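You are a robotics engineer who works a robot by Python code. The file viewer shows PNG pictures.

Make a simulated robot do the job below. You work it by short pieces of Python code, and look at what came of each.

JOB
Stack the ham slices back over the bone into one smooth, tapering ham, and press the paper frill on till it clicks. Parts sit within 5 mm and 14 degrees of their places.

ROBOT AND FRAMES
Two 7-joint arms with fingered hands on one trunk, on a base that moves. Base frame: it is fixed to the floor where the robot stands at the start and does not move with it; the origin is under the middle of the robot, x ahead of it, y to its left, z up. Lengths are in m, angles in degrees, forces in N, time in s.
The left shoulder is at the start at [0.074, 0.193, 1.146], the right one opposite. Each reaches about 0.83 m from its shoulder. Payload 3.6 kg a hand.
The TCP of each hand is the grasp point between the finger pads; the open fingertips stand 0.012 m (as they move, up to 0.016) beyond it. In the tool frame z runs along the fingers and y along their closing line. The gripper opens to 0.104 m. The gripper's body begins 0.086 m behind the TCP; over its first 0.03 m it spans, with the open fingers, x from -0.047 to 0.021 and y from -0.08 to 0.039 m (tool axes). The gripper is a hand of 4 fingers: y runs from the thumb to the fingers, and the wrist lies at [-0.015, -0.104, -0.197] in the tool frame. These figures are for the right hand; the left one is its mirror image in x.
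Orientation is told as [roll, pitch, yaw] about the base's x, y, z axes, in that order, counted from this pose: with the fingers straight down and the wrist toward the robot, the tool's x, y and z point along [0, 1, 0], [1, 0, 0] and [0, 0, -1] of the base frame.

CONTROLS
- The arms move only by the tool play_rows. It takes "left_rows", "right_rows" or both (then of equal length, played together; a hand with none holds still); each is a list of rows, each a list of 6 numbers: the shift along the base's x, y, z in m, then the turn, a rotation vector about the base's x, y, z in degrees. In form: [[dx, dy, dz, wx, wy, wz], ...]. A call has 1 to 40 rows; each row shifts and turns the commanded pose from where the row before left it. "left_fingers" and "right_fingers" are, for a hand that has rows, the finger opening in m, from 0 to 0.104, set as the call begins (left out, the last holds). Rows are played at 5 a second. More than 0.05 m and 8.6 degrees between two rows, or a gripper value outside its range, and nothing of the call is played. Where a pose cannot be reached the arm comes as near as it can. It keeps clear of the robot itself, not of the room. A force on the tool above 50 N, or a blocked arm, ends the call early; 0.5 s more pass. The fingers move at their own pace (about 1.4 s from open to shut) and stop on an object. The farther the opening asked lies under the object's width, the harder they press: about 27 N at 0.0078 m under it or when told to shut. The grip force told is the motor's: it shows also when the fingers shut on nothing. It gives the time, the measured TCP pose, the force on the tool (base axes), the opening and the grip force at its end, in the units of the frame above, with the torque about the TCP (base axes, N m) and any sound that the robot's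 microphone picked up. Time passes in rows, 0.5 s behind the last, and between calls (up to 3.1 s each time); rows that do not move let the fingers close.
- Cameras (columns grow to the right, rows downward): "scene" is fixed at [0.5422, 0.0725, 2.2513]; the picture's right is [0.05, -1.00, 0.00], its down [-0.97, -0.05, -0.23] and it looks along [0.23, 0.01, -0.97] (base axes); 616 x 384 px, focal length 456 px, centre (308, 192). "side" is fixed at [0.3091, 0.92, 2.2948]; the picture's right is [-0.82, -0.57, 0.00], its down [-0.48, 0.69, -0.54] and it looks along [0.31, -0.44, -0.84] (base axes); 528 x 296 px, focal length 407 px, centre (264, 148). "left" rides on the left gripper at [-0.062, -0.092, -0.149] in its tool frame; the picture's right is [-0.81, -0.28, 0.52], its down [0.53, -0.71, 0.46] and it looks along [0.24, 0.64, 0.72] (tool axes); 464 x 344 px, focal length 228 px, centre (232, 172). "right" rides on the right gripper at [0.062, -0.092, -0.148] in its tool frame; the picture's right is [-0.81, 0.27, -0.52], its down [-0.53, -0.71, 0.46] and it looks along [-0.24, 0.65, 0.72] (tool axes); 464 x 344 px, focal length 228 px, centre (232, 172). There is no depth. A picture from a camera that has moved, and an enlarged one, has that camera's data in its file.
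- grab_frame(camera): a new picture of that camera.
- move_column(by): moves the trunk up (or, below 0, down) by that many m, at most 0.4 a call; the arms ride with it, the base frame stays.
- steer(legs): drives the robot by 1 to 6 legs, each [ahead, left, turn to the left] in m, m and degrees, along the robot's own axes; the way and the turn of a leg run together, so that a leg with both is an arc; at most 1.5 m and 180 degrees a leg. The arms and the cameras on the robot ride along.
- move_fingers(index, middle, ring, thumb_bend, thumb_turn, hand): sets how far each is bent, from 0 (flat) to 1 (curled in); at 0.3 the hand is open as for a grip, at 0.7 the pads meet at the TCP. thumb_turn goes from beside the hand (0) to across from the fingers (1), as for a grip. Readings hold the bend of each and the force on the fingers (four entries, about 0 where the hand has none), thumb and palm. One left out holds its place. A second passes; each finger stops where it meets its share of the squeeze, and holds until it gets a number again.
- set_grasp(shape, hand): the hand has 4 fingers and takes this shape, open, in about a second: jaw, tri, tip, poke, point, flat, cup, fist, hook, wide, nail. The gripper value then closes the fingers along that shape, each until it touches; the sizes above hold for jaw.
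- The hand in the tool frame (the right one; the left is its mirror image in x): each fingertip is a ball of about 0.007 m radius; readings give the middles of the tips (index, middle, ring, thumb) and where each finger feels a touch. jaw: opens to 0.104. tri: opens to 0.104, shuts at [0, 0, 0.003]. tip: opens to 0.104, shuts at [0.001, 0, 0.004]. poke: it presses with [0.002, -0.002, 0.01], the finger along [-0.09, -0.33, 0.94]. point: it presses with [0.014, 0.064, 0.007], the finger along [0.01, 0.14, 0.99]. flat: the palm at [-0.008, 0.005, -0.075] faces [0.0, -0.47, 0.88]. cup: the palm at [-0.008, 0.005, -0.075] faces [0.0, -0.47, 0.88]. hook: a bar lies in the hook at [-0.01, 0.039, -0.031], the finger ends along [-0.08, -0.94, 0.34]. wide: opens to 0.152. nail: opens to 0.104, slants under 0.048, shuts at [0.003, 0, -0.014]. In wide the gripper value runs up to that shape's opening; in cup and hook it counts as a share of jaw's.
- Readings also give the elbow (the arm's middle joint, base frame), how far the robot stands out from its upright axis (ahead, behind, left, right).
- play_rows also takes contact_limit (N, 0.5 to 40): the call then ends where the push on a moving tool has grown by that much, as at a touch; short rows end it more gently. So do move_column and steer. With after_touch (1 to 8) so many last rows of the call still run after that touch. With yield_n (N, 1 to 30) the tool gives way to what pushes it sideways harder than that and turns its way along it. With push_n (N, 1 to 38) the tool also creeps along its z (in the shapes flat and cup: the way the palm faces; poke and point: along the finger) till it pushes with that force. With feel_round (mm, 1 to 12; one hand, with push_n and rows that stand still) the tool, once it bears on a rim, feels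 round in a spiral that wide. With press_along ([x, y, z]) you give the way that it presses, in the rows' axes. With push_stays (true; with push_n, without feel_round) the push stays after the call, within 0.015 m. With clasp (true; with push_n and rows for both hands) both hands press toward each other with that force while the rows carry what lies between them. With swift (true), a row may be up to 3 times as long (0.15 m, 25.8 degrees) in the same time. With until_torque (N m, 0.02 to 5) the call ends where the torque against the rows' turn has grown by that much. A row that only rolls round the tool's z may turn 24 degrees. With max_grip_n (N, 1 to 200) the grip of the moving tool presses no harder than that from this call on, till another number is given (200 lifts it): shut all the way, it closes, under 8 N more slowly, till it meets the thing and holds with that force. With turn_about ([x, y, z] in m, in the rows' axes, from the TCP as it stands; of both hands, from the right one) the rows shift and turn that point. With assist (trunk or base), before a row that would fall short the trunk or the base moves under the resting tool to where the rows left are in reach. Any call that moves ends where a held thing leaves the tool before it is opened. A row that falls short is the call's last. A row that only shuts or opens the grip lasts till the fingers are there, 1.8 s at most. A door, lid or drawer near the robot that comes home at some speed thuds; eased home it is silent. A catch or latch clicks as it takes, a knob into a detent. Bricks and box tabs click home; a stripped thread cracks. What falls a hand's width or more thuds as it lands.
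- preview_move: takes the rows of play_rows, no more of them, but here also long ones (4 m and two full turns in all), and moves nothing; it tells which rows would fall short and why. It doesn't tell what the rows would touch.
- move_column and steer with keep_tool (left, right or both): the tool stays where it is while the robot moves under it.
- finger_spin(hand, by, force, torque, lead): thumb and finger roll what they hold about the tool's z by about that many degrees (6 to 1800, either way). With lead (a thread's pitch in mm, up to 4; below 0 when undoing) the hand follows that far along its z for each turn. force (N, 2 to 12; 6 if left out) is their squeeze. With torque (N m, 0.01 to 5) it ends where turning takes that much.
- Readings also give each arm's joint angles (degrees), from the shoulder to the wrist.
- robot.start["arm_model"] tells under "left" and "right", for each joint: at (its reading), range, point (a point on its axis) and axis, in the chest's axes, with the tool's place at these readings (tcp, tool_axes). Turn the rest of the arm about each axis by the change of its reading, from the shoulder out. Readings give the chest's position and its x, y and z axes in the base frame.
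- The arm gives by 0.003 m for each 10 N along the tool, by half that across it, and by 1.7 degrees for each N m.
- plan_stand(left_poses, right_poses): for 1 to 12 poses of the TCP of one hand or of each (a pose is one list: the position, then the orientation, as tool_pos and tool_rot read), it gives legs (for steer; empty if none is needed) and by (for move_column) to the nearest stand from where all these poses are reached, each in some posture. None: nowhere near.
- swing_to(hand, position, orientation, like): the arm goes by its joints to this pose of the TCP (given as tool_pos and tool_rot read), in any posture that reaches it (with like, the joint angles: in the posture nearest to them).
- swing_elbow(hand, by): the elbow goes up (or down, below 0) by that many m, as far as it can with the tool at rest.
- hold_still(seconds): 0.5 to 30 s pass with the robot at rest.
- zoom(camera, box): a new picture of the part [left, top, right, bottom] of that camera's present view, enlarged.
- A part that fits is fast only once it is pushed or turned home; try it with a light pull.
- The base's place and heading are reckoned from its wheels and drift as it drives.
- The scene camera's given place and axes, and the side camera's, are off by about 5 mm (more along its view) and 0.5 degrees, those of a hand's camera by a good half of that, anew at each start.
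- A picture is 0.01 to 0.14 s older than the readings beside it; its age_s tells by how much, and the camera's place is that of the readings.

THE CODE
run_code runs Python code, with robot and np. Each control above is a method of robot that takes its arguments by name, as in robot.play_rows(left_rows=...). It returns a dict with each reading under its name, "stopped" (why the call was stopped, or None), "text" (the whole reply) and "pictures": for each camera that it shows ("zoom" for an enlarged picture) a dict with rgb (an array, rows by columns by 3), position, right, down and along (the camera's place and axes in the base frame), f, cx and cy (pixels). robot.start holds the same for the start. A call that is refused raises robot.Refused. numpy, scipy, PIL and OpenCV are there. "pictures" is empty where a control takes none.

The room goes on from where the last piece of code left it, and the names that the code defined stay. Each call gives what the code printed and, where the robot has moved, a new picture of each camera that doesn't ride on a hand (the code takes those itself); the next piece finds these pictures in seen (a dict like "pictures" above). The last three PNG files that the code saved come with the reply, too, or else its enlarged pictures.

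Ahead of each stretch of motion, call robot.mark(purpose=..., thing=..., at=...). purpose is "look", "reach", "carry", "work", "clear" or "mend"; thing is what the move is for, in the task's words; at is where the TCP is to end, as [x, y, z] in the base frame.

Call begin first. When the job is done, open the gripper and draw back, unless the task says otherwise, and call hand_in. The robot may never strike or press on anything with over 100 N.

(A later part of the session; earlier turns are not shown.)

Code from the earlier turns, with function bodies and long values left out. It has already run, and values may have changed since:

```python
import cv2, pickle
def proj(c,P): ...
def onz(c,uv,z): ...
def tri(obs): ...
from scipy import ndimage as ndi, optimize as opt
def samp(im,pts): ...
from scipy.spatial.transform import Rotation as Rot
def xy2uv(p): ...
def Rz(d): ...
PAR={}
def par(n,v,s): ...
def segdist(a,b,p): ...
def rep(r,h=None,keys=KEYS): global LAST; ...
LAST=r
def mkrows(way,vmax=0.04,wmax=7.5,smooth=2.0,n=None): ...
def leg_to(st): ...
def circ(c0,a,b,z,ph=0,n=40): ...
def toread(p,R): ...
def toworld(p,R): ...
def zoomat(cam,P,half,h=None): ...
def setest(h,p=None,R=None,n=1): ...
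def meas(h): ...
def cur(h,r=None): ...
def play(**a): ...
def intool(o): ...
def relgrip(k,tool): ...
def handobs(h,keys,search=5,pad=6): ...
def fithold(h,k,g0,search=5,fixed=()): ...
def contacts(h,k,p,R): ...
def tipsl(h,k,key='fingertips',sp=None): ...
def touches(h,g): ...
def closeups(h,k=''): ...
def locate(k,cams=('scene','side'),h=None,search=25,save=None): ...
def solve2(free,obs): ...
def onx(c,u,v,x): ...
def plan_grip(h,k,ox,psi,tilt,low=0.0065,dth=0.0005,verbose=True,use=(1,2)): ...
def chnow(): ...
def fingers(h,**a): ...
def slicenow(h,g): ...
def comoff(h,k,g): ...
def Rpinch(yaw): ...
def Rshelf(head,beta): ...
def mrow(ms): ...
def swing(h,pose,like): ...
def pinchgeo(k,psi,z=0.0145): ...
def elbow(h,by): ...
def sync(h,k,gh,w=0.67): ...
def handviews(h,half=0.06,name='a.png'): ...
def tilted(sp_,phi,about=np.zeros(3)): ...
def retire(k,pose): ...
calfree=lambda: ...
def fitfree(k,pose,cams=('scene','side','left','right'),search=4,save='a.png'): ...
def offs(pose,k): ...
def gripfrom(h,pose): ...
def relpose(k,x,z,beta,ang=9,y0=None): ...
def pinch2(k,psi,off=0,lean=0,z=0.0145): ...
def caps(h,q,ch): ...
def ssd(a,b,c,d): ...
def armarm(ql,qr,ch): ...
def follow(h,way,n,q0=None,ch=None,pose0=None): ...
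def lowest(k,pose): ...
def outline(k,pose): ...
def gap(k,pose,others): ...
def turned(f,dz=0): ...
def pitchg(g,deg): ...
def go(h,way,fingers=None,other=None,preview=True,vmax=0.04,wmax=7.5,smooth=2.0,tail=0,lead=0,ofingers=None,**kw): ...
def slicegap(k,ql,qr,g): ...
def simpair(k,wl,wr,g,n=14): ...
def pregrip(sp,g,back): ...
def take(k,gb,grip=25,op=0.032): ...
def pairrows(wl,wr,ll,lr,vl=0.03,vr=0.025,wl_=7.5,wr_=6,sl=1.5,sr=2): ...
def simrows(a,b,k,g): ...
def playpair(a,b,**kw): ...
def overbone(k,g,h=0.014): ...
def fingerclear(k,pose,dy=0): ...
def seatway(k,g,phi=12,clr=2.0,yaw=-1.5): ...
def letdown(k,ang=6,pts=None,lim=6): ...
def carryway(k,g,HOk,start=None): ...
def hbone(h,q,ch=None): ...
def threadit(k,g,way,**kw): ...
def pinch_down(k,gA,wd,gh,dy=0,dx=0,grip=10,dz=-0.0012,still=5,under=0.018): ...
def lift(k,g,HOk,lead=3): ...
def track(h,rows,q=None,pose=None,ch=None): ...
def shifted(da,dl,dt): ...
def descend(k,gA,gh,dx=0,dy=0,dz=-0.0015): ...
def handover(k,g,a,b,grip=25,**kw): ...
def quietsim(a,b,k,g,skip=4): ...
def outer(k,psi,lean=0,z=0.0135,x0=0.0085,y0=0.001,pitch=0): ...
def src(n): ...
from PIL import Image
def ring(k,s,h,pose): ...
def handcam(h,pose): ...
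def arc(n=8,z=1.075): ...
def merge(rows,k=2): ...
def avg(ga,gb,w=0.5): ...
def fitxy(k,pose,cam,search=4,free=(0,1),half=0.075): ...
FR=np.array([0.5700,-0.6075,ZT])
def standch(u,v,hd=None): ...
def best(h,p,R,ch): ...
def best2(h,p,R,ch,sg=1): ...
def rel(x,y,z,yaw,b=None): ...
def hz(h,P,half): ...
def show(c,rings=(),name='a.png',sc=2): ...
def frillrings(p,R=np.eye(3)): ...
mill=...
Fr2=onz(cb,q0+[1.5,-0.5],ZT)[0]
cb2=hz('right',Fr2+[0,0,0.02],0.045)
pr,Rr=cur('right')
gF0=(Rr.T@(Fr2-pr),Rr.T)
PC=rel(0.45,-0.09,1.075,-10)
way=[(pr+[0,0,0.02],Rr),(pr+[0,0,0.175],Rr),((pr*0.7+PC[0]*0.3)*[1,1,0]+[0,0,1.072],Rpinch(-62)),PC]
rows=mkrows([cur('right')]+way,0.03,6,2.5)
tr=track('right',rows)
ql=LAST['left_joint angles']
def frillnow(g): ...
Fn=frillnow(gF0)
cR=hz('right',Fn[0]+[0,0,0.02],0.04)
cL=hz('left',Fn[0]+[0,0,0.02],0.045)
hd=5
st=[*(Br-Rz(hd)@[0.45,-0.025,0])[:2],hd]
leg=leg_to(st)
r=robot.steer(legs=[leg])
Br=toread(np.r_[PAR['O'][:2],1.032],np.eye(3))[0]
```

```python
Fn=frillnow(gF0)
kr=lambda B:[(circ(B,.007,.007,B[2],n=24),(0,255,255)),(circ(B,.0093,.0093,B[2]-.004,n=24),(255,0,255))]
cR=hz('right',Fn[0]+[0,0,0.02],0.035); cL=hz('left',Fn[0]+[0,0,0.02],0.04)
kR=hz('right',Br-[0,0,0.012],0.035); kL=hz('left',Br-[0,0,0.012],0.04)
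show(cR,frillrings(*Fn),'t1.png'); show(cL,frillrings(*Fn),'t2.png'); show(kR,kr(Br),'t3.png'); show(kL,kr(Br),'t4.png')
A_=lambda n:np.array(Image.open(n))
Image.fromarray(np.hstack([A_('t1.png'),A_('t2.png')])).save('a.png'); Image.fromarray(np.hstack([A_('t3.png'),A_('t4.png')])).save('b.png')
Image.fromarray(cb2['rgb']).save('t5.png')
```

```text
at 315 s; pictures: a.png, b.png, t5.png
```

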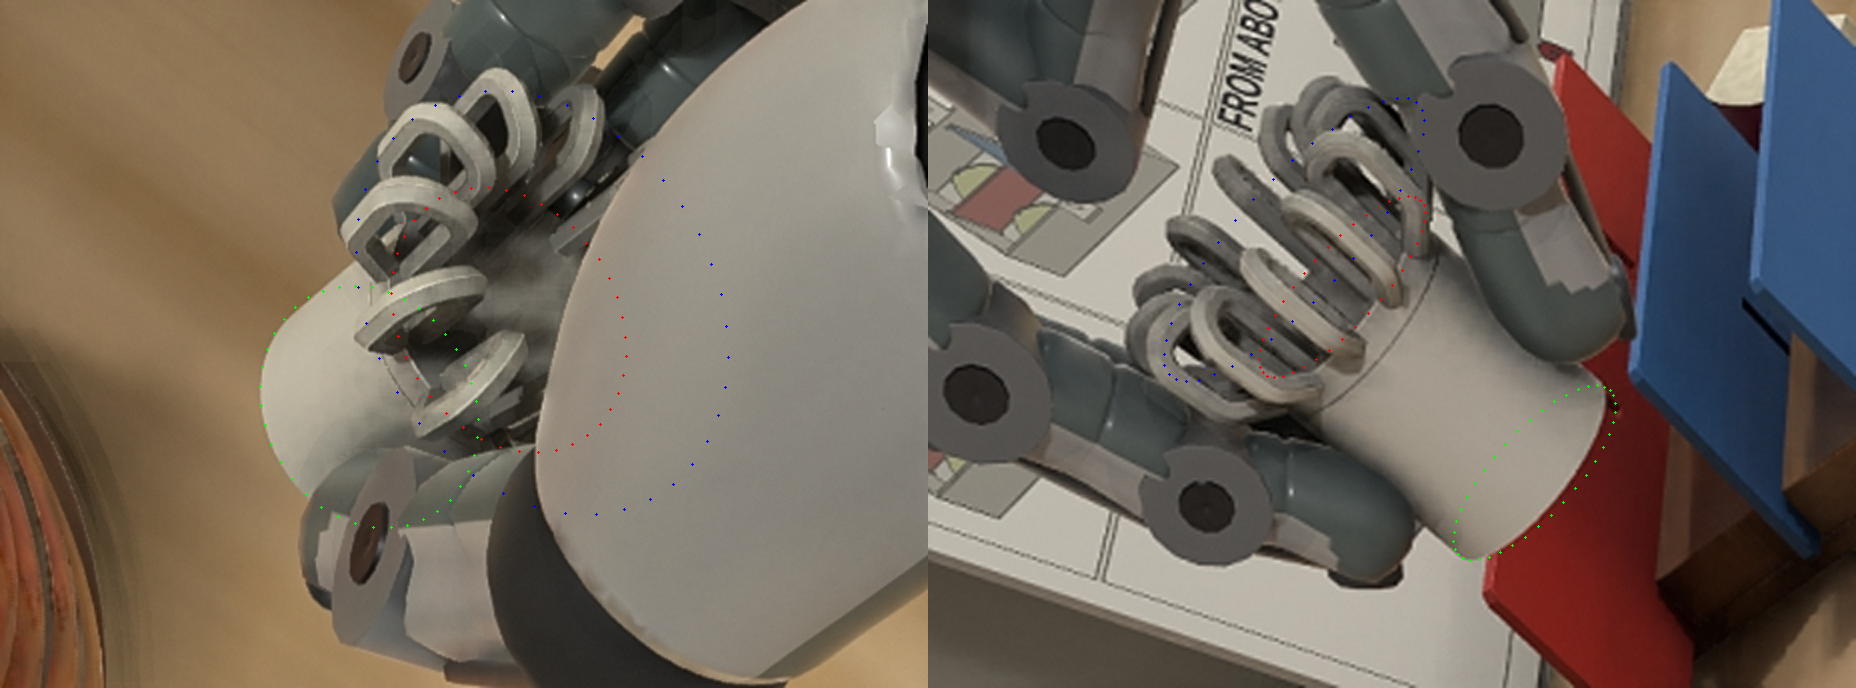

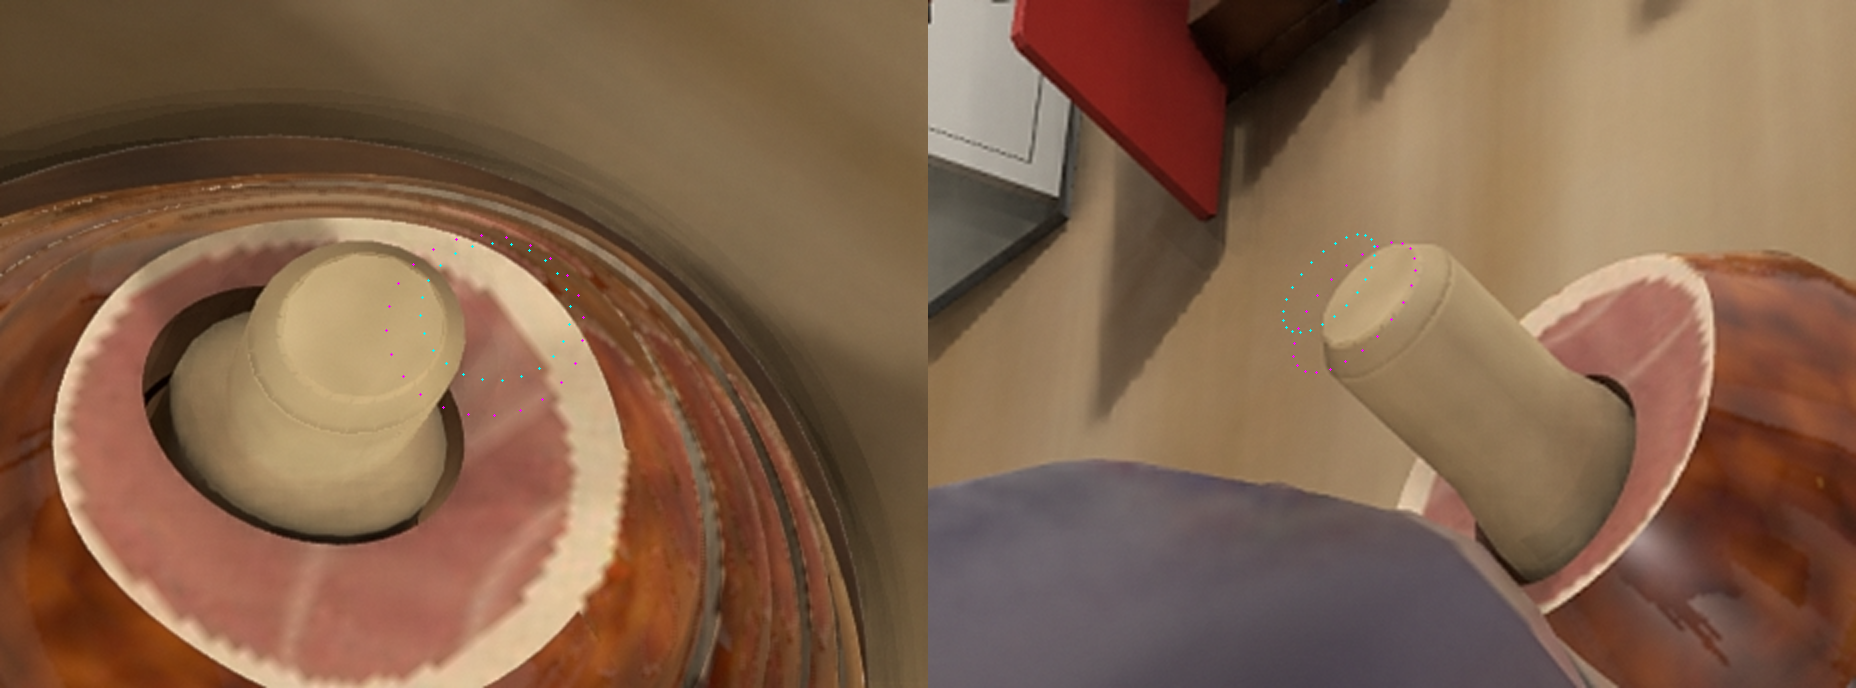

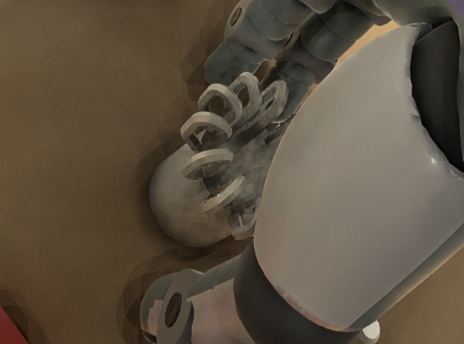

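```python
K,res=tri([(kR,362/2,326/2),(kL,444/2,297/2)]); print('knob',K,res,onz(kR,[362/2,326/2],1.032),onz(kL,[444/2,297/2],1.032))
def silh(c,p,R,r,z0,z1,n=12):
    a=R[:,2]; v=c['position']-p; v=v-a*(v@a); d=np.linalg.norm(v); v/=d; w=np.cross(a,v); al=np.arccos(r/d)
    return [np.array([p+a*z+r*(np.cos(al)*v+s*np.sin(al)*w) for z in np.linspace(z0,z1,n)]) for s in (1,-1)],(v,w,al)
def rim(c,p,R,r,z,t0=-1,t1=1,n=24):
    _,(v,w,al)=silh(c,p+R[:,2]*z,R,r,0,1); return np.array([p+R[:,2]*z+r*(np.cos(t)*v+np.sin(t)*w) for t in np.linspace(t0*al,t1*al,n)])
def edgefind(c,W,w,minst=4):
    rgb=cv2.GaussianBlur(c['rgb'].astype(np.float32),(0,0),0.7); P_=proj(c,W); t=np.gradient(P_,axis=0); N=np.c_[t[:,1],-t[:,0]]; N/=np.linalg.norm(N,axis=1)[:,None]
    s=np.arange(-w,w+.01,0.25); Q=P_[:,None]+N[:,None]*s[None,:,None]-.5
    d=np.sqrt(sum((np.gradient(samp(rgb[...,i],Q),axis=1)*4)**2 for i in range(3))); j=d.argmax(1); ok=(j>0)&(j<len(s)-1)&(d.max(1)>minst)
    return np.where(ok)[0],(P_+N*s[j][:,None])[ok],N[ok]
def frillpose(x,F):
    return F[0]+x[:3],Rot.from_rotvec([x[3],x[4],0]).as_matrix()@F[1]
def curvesF(x,F,cR,cL):
    p,R=frillpose(x,F); r=0.0135+x[5]; out=[]
    pl=p+cL['right']*x[6]+cL['down']*x[7]
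    out.append((cL,rim(cL,pl,R,r,0)))
    for s in silh(cL,pl,R,r,0.001,0.007,5)[0]: out.append((cL,s))
    for s in silh(cL,pl,R,r,0.017,0.022,5)[0]: out.append((cL,s))
    out.append((cR,rim(cR,p,R,r,0,*RARC))); out.append((cR,silh(cR,p,R,r,0.001,0.011,8)[0][RS]))
    return out
def fitfrill(F,cR,cL,x0=None,name='a.png'):
    x=np.zeros(8) if x0 is None else x0.copy(); xp=x.copy(); sg=np.array([.003,.003,.0007,.01,.03,.0004,.002,.002])
    for w in (7,4,2.5):
        M=[edgefind(c,W,w) for c,W in curvesF(x,F,cR,cL)]
        x=opt.least_squares(lambda x:np.concatenate([((proj(c,W[i])-E)*N).sum(1)/1.5 for (c,W),(i,E,N) in zip(curvesF(x,F,cR,cL),M) if len(i)]+[(x-xp)/sg]),x,loss='cauchy',f_scale=0.6,x_scale=sg).x
    print('frill shift mm',(x[:3]*1000).round(1),'tilt',np.degrees(x[3:5]).round(1),'dr',round(x[5]*1000,2),'left cam nuisance',(x[6:]*1000).round(1),[len(m[0]) for m in M])
    C=curvesF(x,F,cR,cL)
    show(cR,[(W,(0,255,0)) for c,W in C if c is cR],'t1.png'); show(cL,[(W,(0,255,0)) for c,W in C if c is cL],'t2.png')
    Image.fromarray(np.hstack([A_('t1.png'),A_('t2.png')])).save(name); return x
s_=silh(cR,*Fn,.0135,0.001,0.011,3)[0]; print([(proj(cR,s)*2).round() for s in s_],(proj(cR,rim(cR,*Fn,.0135,0,-1,1,9))*2).round())
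RS=0 if proj(cR,s_[0])[0,1]<proj(cR,s_[1])[0,1] else 1; RARC=(-0.1,1) if RS==0 else (-1,0.1)
x0=np.zeros(8); x0[4]=np.radians(4); x0[0]=0.0003
xF=fitfrill(Fn,cR,cL,x0)
```

```text
knob [0.74731435 0.67698102 1.0324383 ] [np.float64(0.0005475841313471452), np.float64(0.0005475841313471715)] [[0.74689695 0.67690739 1.032     ]] [[0.7482448  0.67576371 1.032     ]]
[array([[430., 516.],
       [454., 505.],
       [478., 492.]]), array([[304., 301.],
       [324., 285.],
       [346., 269.]])] [[300. 304.]
 [275. 333.]
 [262. 373.]
 [263. 417.]
 [280. 461.]
 [310. 497.]
 [347. 521.]
 [388. 528.]
 [426. 519.]]
frill shift mm [-0.7 -0.1  0. ] tilt [-0.1  3.7] dr 0.02 left cam nuisance [-1. -0.] [24, 3, 4, 4, 3, 24, 8]
at 315 s; pictures: t1.png, t2.png, a.png
```

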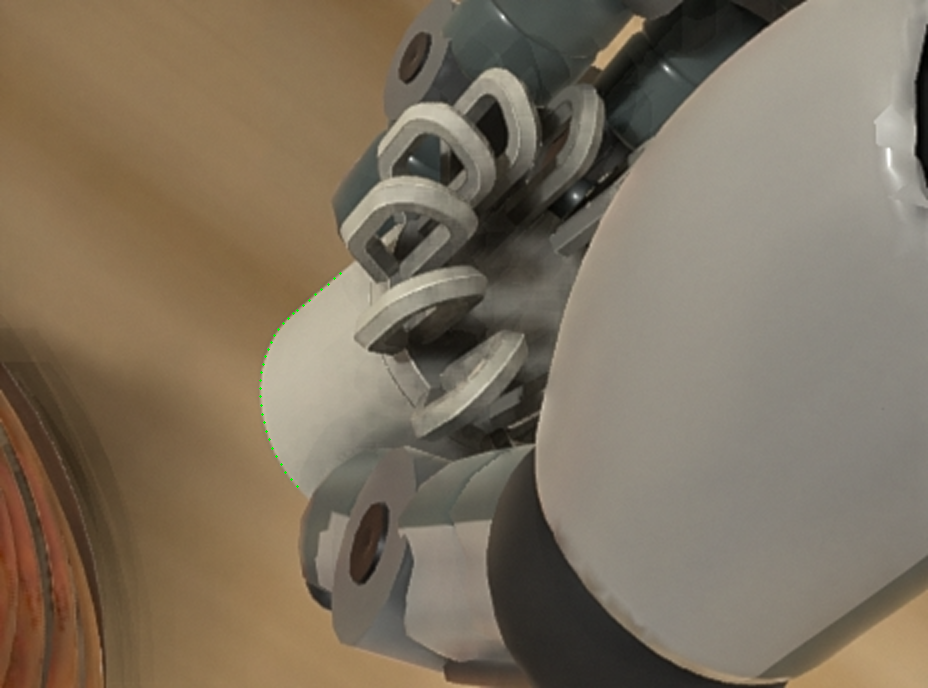

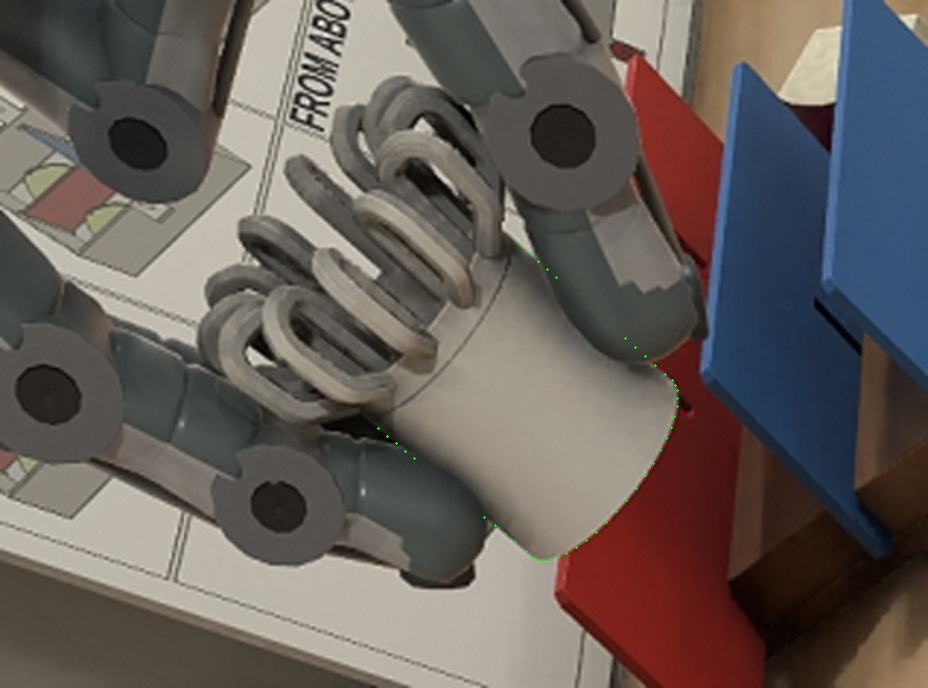

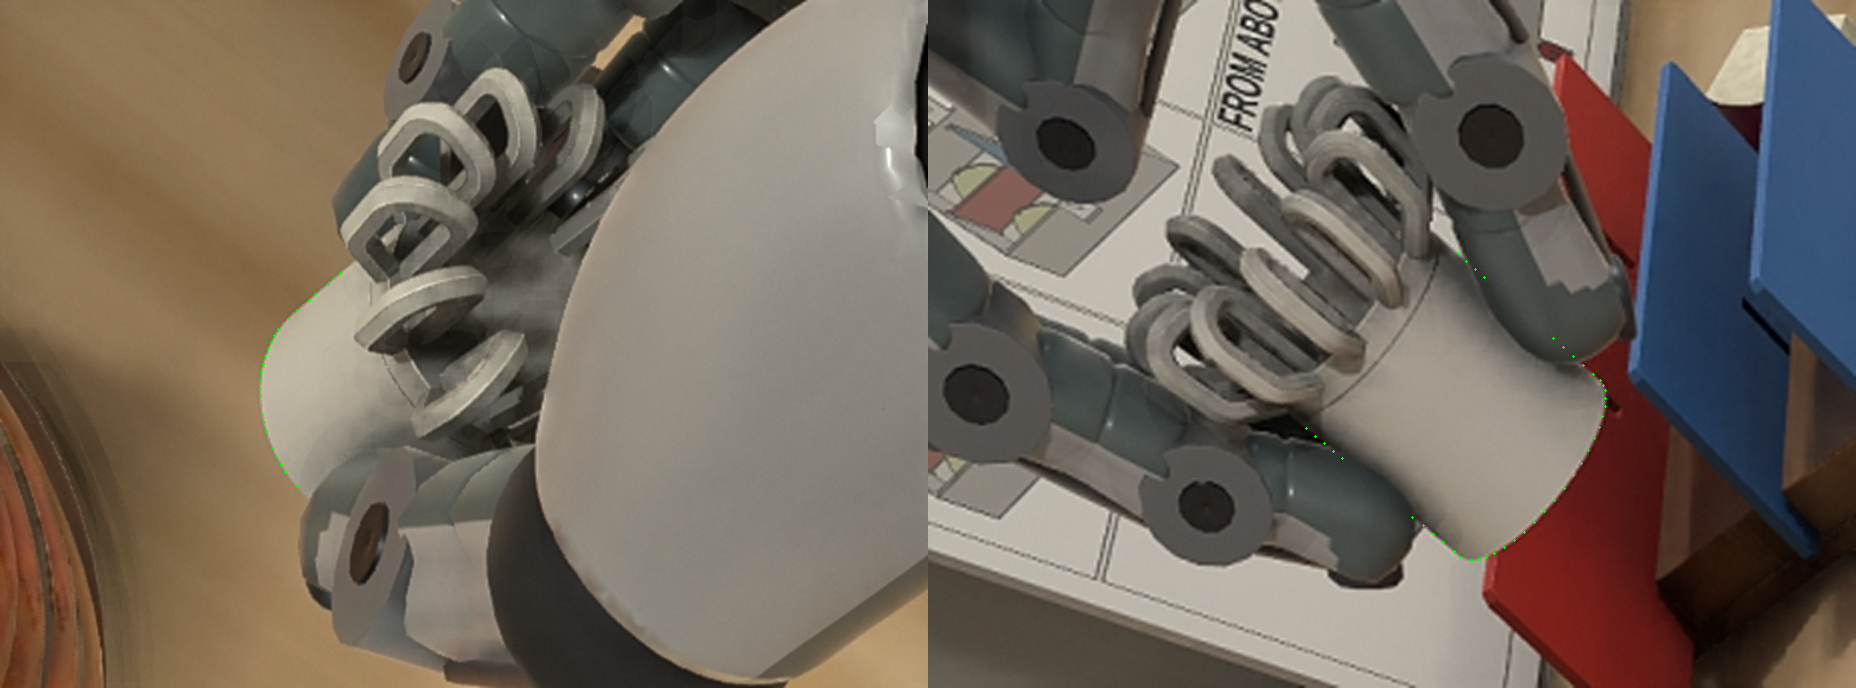

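```python
Fm=frillpose(xF,Fn); pr,Rr=cur('right'); gF=(Rr.T@(Fm[0]-pr),Rr.T@Fm[1])
K=np.array([0.7470,0.6769,1.032])
Rl_=Rot.align_vectors([[0,0,1.]],[Fm[1][:,2]])[0].as_matrix()@Rr
def tcpF(base,R=None):
    R=Rl_ if R is None else R; return np.array(base)-R@gF[0],R
robot.mark(purpose='carry',thing='paper frill',at=[float(x) for x in tcpF(K+[0,0,-0.02])[0]])
way=[tcpF(K+[0.002,-0.01,0.016]),tcpF(K+[0,0,0.006])]
r=go('right',way,vmax=0.018,wmax=4,smooth=2)
Fn=frillnow(gF)
cR=hz('right',Fn[0]+[0,0,0.0],0.045); cL=hz('left',Fn[0]+[0,0,0.0],0.04)
xF2=fitfrill(Fn,cR,cL,None,'t0.png'); Fm=frillpose(xF2,Fn)
rg=[(circ(K,.0093,.0093,z,n=24),(255,0,255)) for z in (1.028,1.015)]+[(circ(K,.007,.007,1.032,n=24),(0,255,255)),(circ(Fm[0],.0135,.0135,Fm[0][2]),(0,255,0))]
show(cR,rg,'t1.png'); show(cL,rg,'t2.png'); Image.fromarray(np.hstack([A_('t1.png'),A_('t2.png')])).save('a.png')
import os
for n in ('t0.png','t1.png','t2.png'): os.remove(n)
print(Fm[0]-K)
```

```text
t 317.0 stopped: None
right tool_pos [0.7462, 0.6783, 1.0535]; tool_rot [0.6, -3.6, -4.5]; contact_force [0.1, -0.3, -0.5]; ft_torque [0.01, -0.01, -0.02]; gripper_width 0.0195; grasp_force 9.5; bend [0.64, 0.64, 1.0, 0.62, 1.0]; finger forces [5.6, 3.6, 0.1, 0.0, 9.0, 0.0]; fingertips [[0.0104, 0.0147, 0.004], [-0.009, 0.0153, 0.0042], [-0.0252, -0.0042, -0.0662], [-0.0006, -0.0186, 0.0036]]; joint angles [121.9, 25.7, -97.8, 126.5, -122.7, 96.0, -69.2]; elbow [0.6757, 0.387, 1.2816]
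base [0.3077, 0.6535, 5.5] chest [0.3406, 0.6565, 1.242] {'right_touch': [[0.0063, 0.0111, 0.0024], [-0.0057, 0.011, 0.0033], None, [-0.0007, -0.014, -0.0002]], "right joints allow a turn about the tool's z of": [280.0, -70.0]}
7 rows; reading off target mm [-0.5  1.  -1. ] deg [ 0.28  0.03 -0.37] arm-bone 0.18
frill shift mm [ 0.   0.2 -0. ] tilt [-0.1 -0.5] dr -0.01 left cam nuisance [-1.8  0.3] [24, 2, 4, 4, 3, 24, 8]
[-0.00022375  0.00076921  0.00548085]
at 317 s; pictures: scene, side, a.png
```

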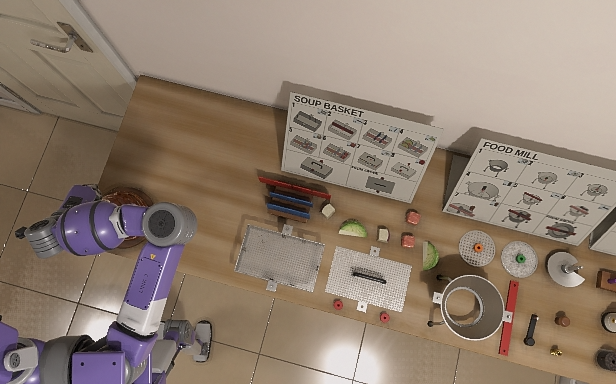

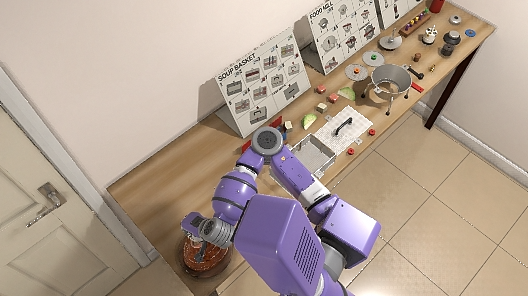

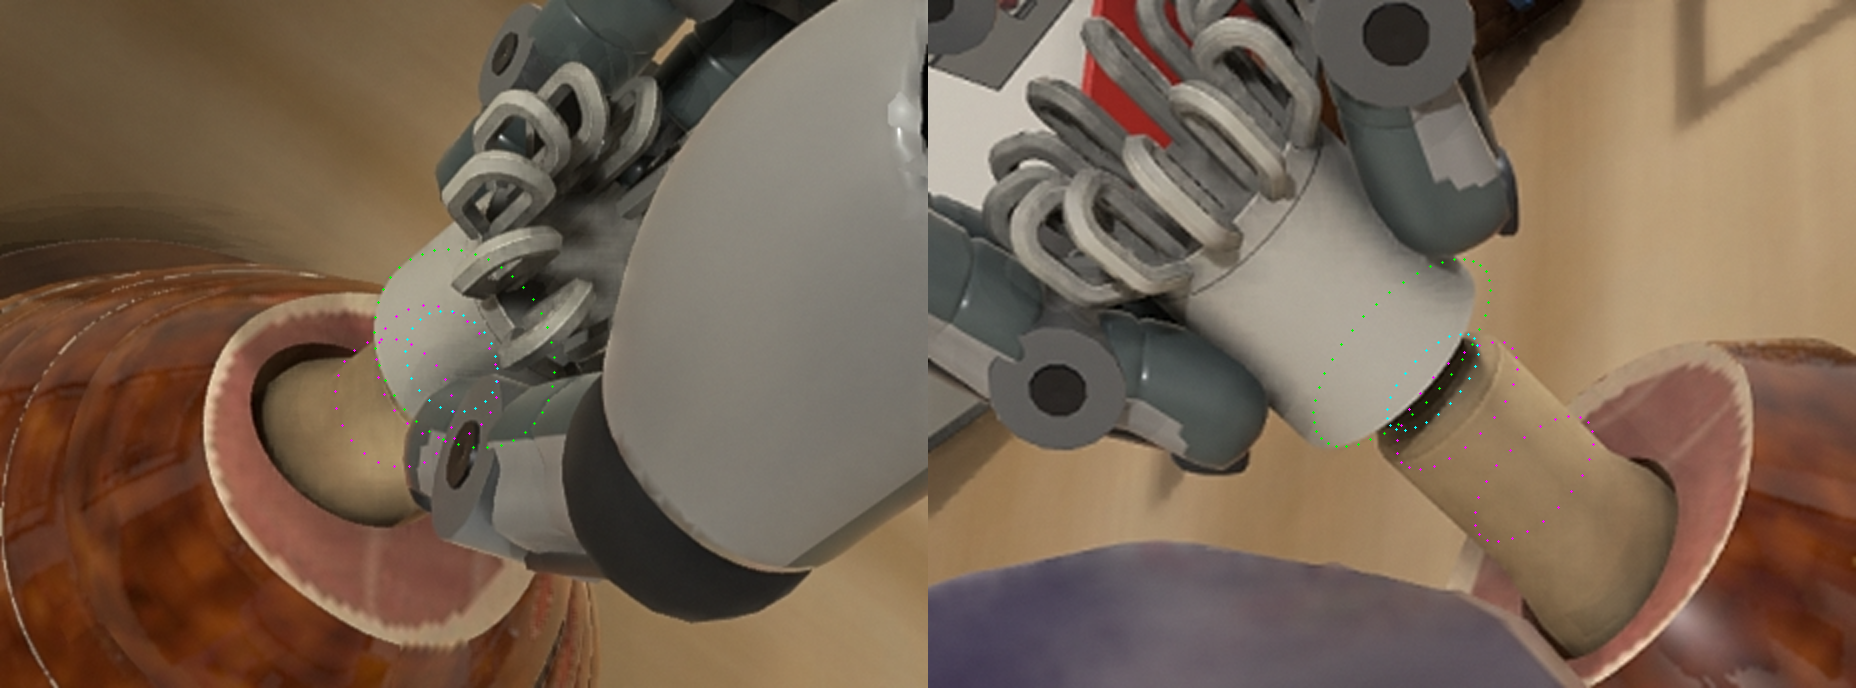

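```python
robot.mark(purpose='work',thing='paper frill',at=[float(x) for x in tcpF(K+[0,0,-0.024])[0]])
rows=[[-0.0005,-0.0006,-0.002,0,0,0]]+[[0,0,-0.003,0,0,0]]*7+[[0,0,-0.002,0,0,0]]*5
print(robot.preview_move(right_rows=rows)['text'][:30])
r=play(right_rows=rows,contact_limit=3,max_grip_n=15)
def look(name='a.png'):
    Fn=frillnow(gF); print('frill base rel knob top mm',((Fn[0]-K)*1000).round(1))
    cR=hz('right',K-[0,0,0.012],0.045); cL=hz('left',K-[0,0,0.012],0.04)
    Image.fromarray(np.hstack([cv2.resize(c['rgb'],None,fx=2,fy=2,interpolation=cv2.INTER_CUBIC) for c in (cR,cL)])).save(name); return cR,cL
cR,cL=look()
```

```text
every row is in reach
right fi
t 320.2 stopped: stopped in row 13 (right hand): the force on the tool changed by as much as was asked; the commanded pose now lies on the row's line, as far along as the tool got
right tool_pos [0.746, 0.6767, 1.0251]; tool_rot [0.5, -3.6, -4.3]; contact_force [0.3, 0.2, 0.2]; ft_torque [-0.02, 0.07, -0.02]; gripper_width 0.0202; grasp_force 14.9; bend [0.64, 0.64, 1.0, 0.62, 1.0]; finger forces [8.3, 6.4, 0.0, 0.0, 13.5, 0.0]; fingertips [[0.0088, 0.0148, 0.0037], [-0.0093, 0.0154, 0.0037], [-0.0252, -0.0042, -0.0662], [-0.0004, -0.018, 0.003]]; joint angles [118.8, 25.5, -100.9, 126.7, -127.3, 94.8, -67.4]; elbow [0.6812, 0.3896, 1.2653]
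base [0.3077, 0.6536, 5.5] chest [0.3406, 0.6563, 1.242] {'right_touch': [[0.0073, 0.0112, 0.003], [-0.0075, 0.0111, 0.0028], None, [0.0001, -0.0135, 0.0009]], "right joints allow a turn about the tool's z of": [270.0, -70.0], 'heard': 'snap', 'stopped in row 13 (right hand)': "the force on the tool changed by as much as was asked; the commanded pose now lies on the row's line, as far along as the tool got"}
  (estimate reset; reading-command mm [ 0.  -0.5  4.1] [0. 0. 0.] )
frill base rel knob top mm [ -0.7  -0.6 -23.4]
at 320 s; pictures: scene, side, a.png
```

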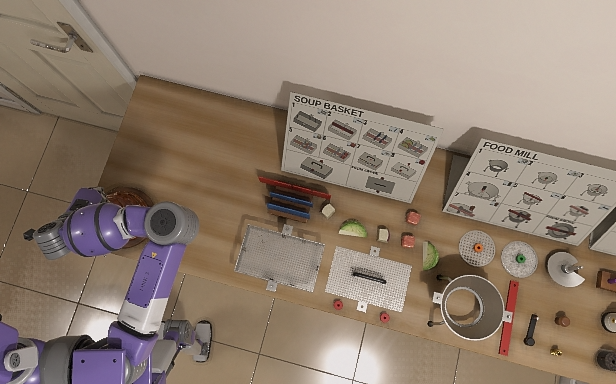

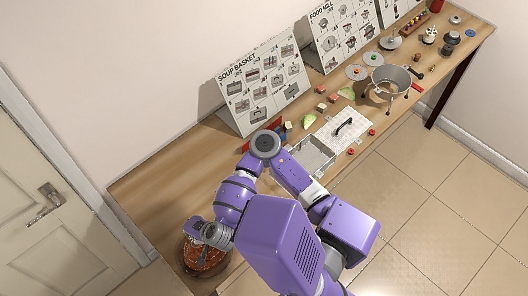

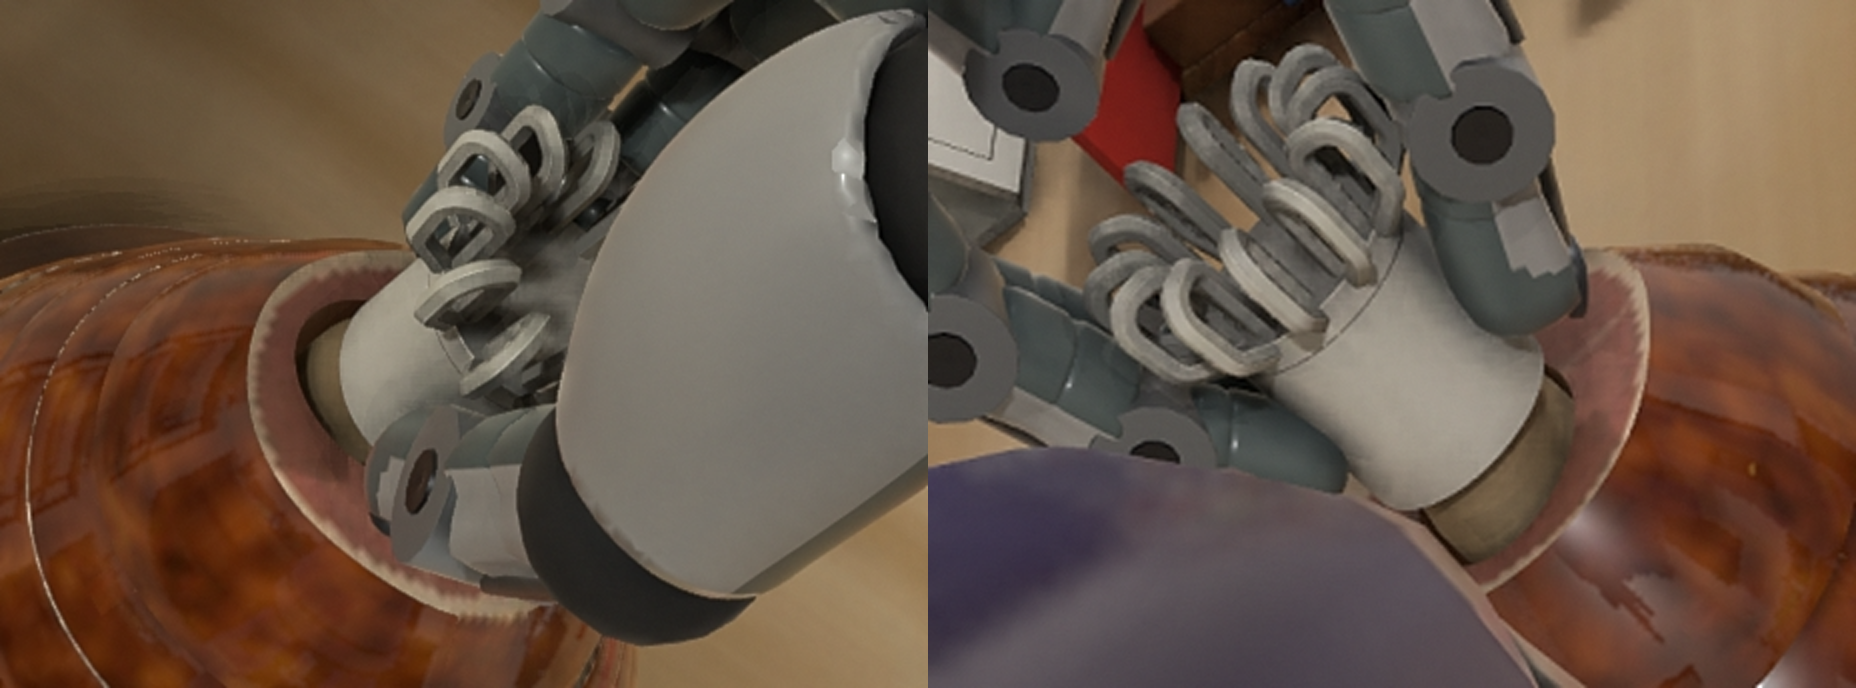

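```python
r=play(right_rows=[[0,0,0.0004,0,0,0]]*4+[[0]*6]*2,contact_limit=3)
cR2,cL2=look()
g1=cv2.cvtColor(cL['rgb'],cv2.COLOR_RGB2GRAY).astype(np.float32); g2=cv2.cvtColor(cL2['rgb'],cv2.COLOR_RGB2GRAY).astype(np.float32)
for nm,(x0_,y0_,x1_,y1_) in (('crown',(85,45,215,185)),('ham',(315,130,400,290))):
    print(nm,cv2.phaseCorrelate(g1[y0_:y1_,x0_:x1_].copy(),g2[y0_:y1_,x0_:x1_].copy()))
```

```text
t 321.3 stopped: stopped in row 3 (right hand): the force on the tool changed by as much as was asked; the commanded pose now lies on the row's line, as far along as the tool got
right tool_pos [0.7459, 0.6766, 1.0252]; tool_rot [0.5, -3.6, -4.3]; contact_force [0.2, 0.2, -0.5]; ft_torque [0.0, 0.05, -0.04]; gripper_width 0.0203; grasp_force 14.9; bend [0.64, 0.64, 1.0, 0.62, 1.0]; finger forces [8.0, 6.4, 0.1, 0.1, 13.0, 0.0]; fingertips [[0.0086, 0.0159, 0.0038], [-0.0093, 0.0154, 0.0037], [-0.0252, -0.0042, -0.0662], [-0.0004, -0.018, 0.003]]; joint angles [118.8, 25.4, -100.9, 126.7, -127.3, 94.9, -67.4]; elbow [0.6812, 0.3896, 1.2653]
base [0.3077, 0.6535, 5.5] chest [0.3407, 0.6564, 1.242] {'right_touch': [[0.006, 0.0113, 0.0023], [-0.0067, 0.0117, 0.0027], None, [-0.0005, -0.0122, 0.0011]], "right joints allow a turn about the tool's z of": [270.0, -70.0], 'stopped in row 3 (right hand)': "the force on the tool changed by as much as was asked; the commanded pose now lies on the row's line, as far along as the tool got"}
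  (estimate reset; reading-command mm [-0.1 -0.1 -1.5] [0. 0. 0.] )
frill base rel knob top mm [ -0.8  -0.7 -23.3]
crown ((-0.1858149495797079, 0.6305457387825868), 0.17692093790313343)
ham ((-1.7240146763380295, -0.15460313175509555), 0.8876110378901164)
at 321 s; pictures: scene, side, a.png
```

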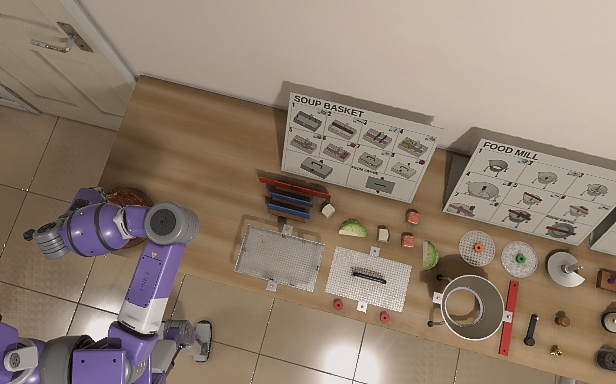

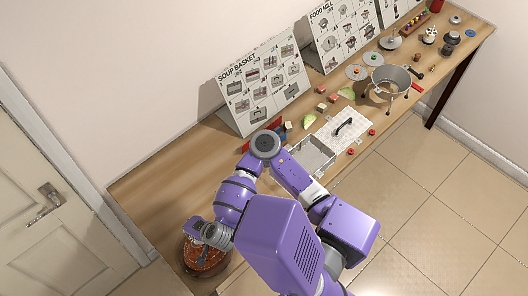

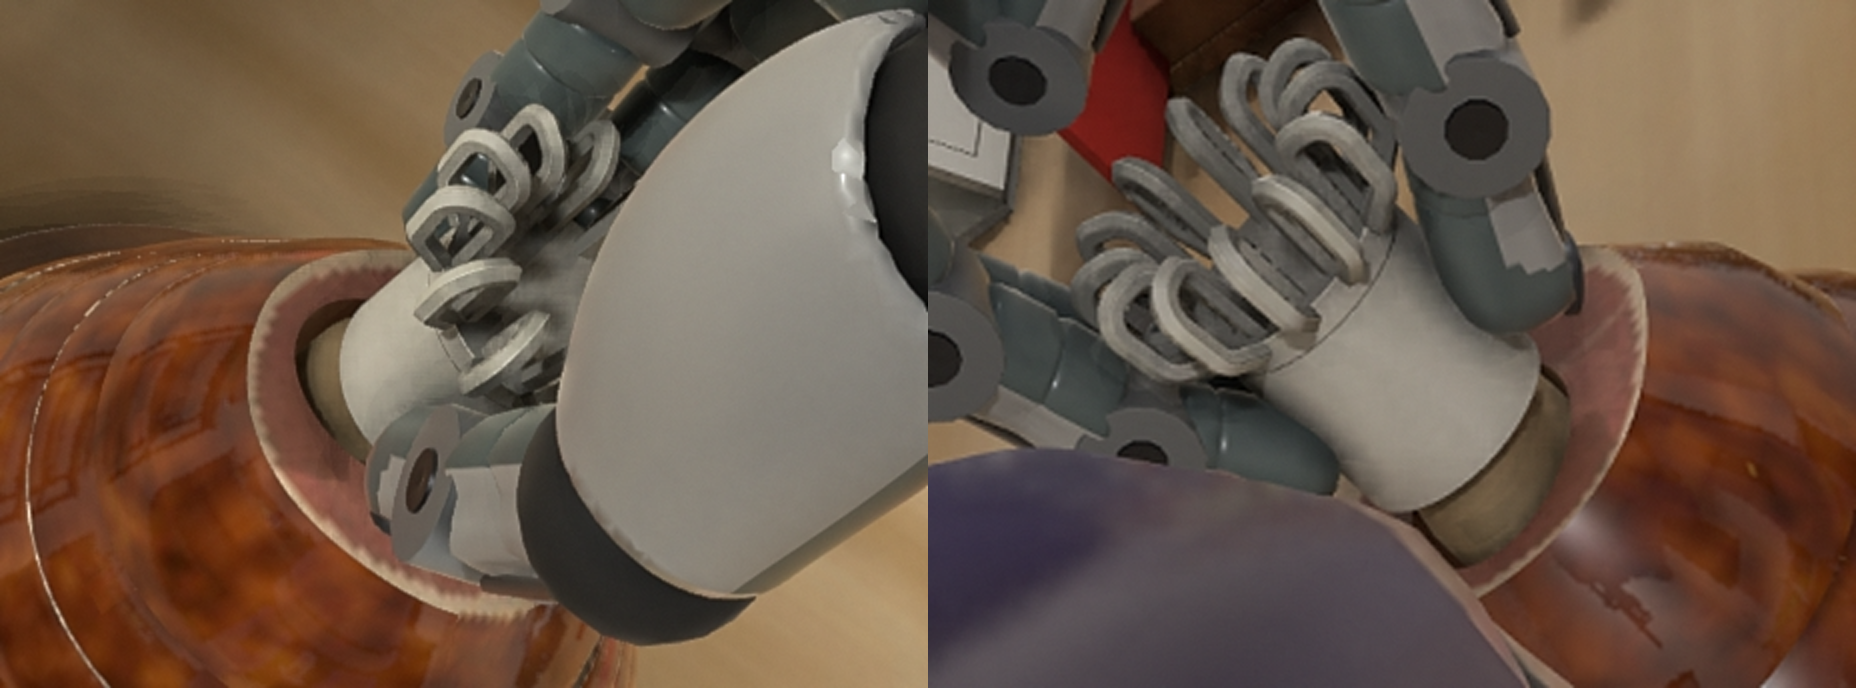

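```python
pr,Rr=cur('right'); PE=rel(0.43,-0.22,1.11,-25)
robot.mark(purpose='clear',thing='paper frill',at=[float(x) for x in PE[0]])
way=[(pr+[0,0,0.07],Rr),PE]
tr=track('right',mkrows([cur('right')]+way,0.025,6,2))
for q,m,p,R in tr: print(q.round(0),round(m),(p-K).round(3))
r=go('right',way,fingers=0.075,vmax=0.025,wmax=6,smooth=2,lead=4)
Kw=np.array([0.7531,0.6654,0.97])
ims=[cv2.resize(zoomat(c,Kw,0.12)['pic']['rgb'],(924,560),interpolation=cv2.INTER_CUBIC) for c in ('scene','side')]
Image.fromarray(np.hstack(ims)).save('a.png')
ims=[cv2.resize(hz(h,K-[0,0,0.05],0.11)['rgb'],None,fx=2,fy=2,interpolation=cv2.INTER_CUBIC) for h in ('right','left')]
Image.fromarray(np.hstack([i[:688] if i.shape[0]>=688 else np.pad(i,((0,688-i.shape[0]),(0,0),(0,0))) for i in ims])).save('b.png')
```

```text
[ 120.   25. -100.  127. -126.   95.  -68.] 17 [-0.001 -0.    -0.001]
[ 121.   26.  -98.  127. -124.   96.  -69.] 17 [-0.001 -0.     0.018]
[ 123.   26.  -94.  127. -120.   98.  -71.] 17 [-0.001 -0.     0.042]
[ 124.   28.  -92.  127. -118.   99.  -73.] 16 [-0.001 -0.009  0.059]
[ 125.   31.  -92.  128. -116.   99.  -73.] 16 [ 0.    -0.029  0.065]
[ 125.   36.  -91.  130. -116.  100.  -74.] 14 [ 0.002 -0.054  0.067]
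[ 126.   40.  -92.  132. -115.   99.  -75.] 12 [ 0.003 -0.077  0.069]
[ 128.   45.  -93.  133. -114.   98.  -76.] 11 [ 0.004 -0.102  0.071]
[ 129.   49.  -94.  134. -113.   97.  -78.] 10 [ 0.006 -0.127  0.073]
[ 130.   54.  -95.  135. -113.   96.  -80.] 9 [ 0.007 -0.152  0.074]
[ 132.   58.  -97.  135. -112.   96.  -82.] 9 [ 0.008 -0.176  0.076]
[ 134.   61.  -99.  135. -112.   95.  -84.] 9 [ 0.009 -0.195  0.078]
[ 134.   62.  -98.  135. -112.   95.  -85.] 9 [ 0.01  -0.201  0.078]
t 326.3 stopped: None
right tool_pos [0.7561, 0.4762, 1.1114]; tool_rot [-0.2, -0.1, -19.3]; contact_force [-0.5, 0.8, -0.2]; ft_torque [-0.01, -0.01, -0.01]; gripper_width 0.0745; grasp_force 0.0; bend [0.41, 0.41, 0.95, 0.41, 0.99]; finger forces [0.0, 0.1, 0.1, 0.1, 0.0, 0.1]; fingertips [[0.0101, 0.0444, 0.0036], [-0.0093, 0.0456, 0.0039], [-0.0251, -0.0073, -0.0556], [0.0, -0.0451, 0.0029]]; joint angles [129.7, 62.3, -93.0, 134.7, -112.2, 97.3, -86.0]; elbow [0.5664, 0.221, 1.285]
base [0.3077, 0.6536, 5.5] chest [0.34, 0.6565, 1.2401] {"right joints allow a turn about the tool's z of": [270.0, -60.0]}
13 rows; reading off target mm [-0.7  0.5  1.4] deg [-0.22 -0.03  0.2 ] arm-bone 0.271
at 326 s; pictures: scene, side, a.png, b.png
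```

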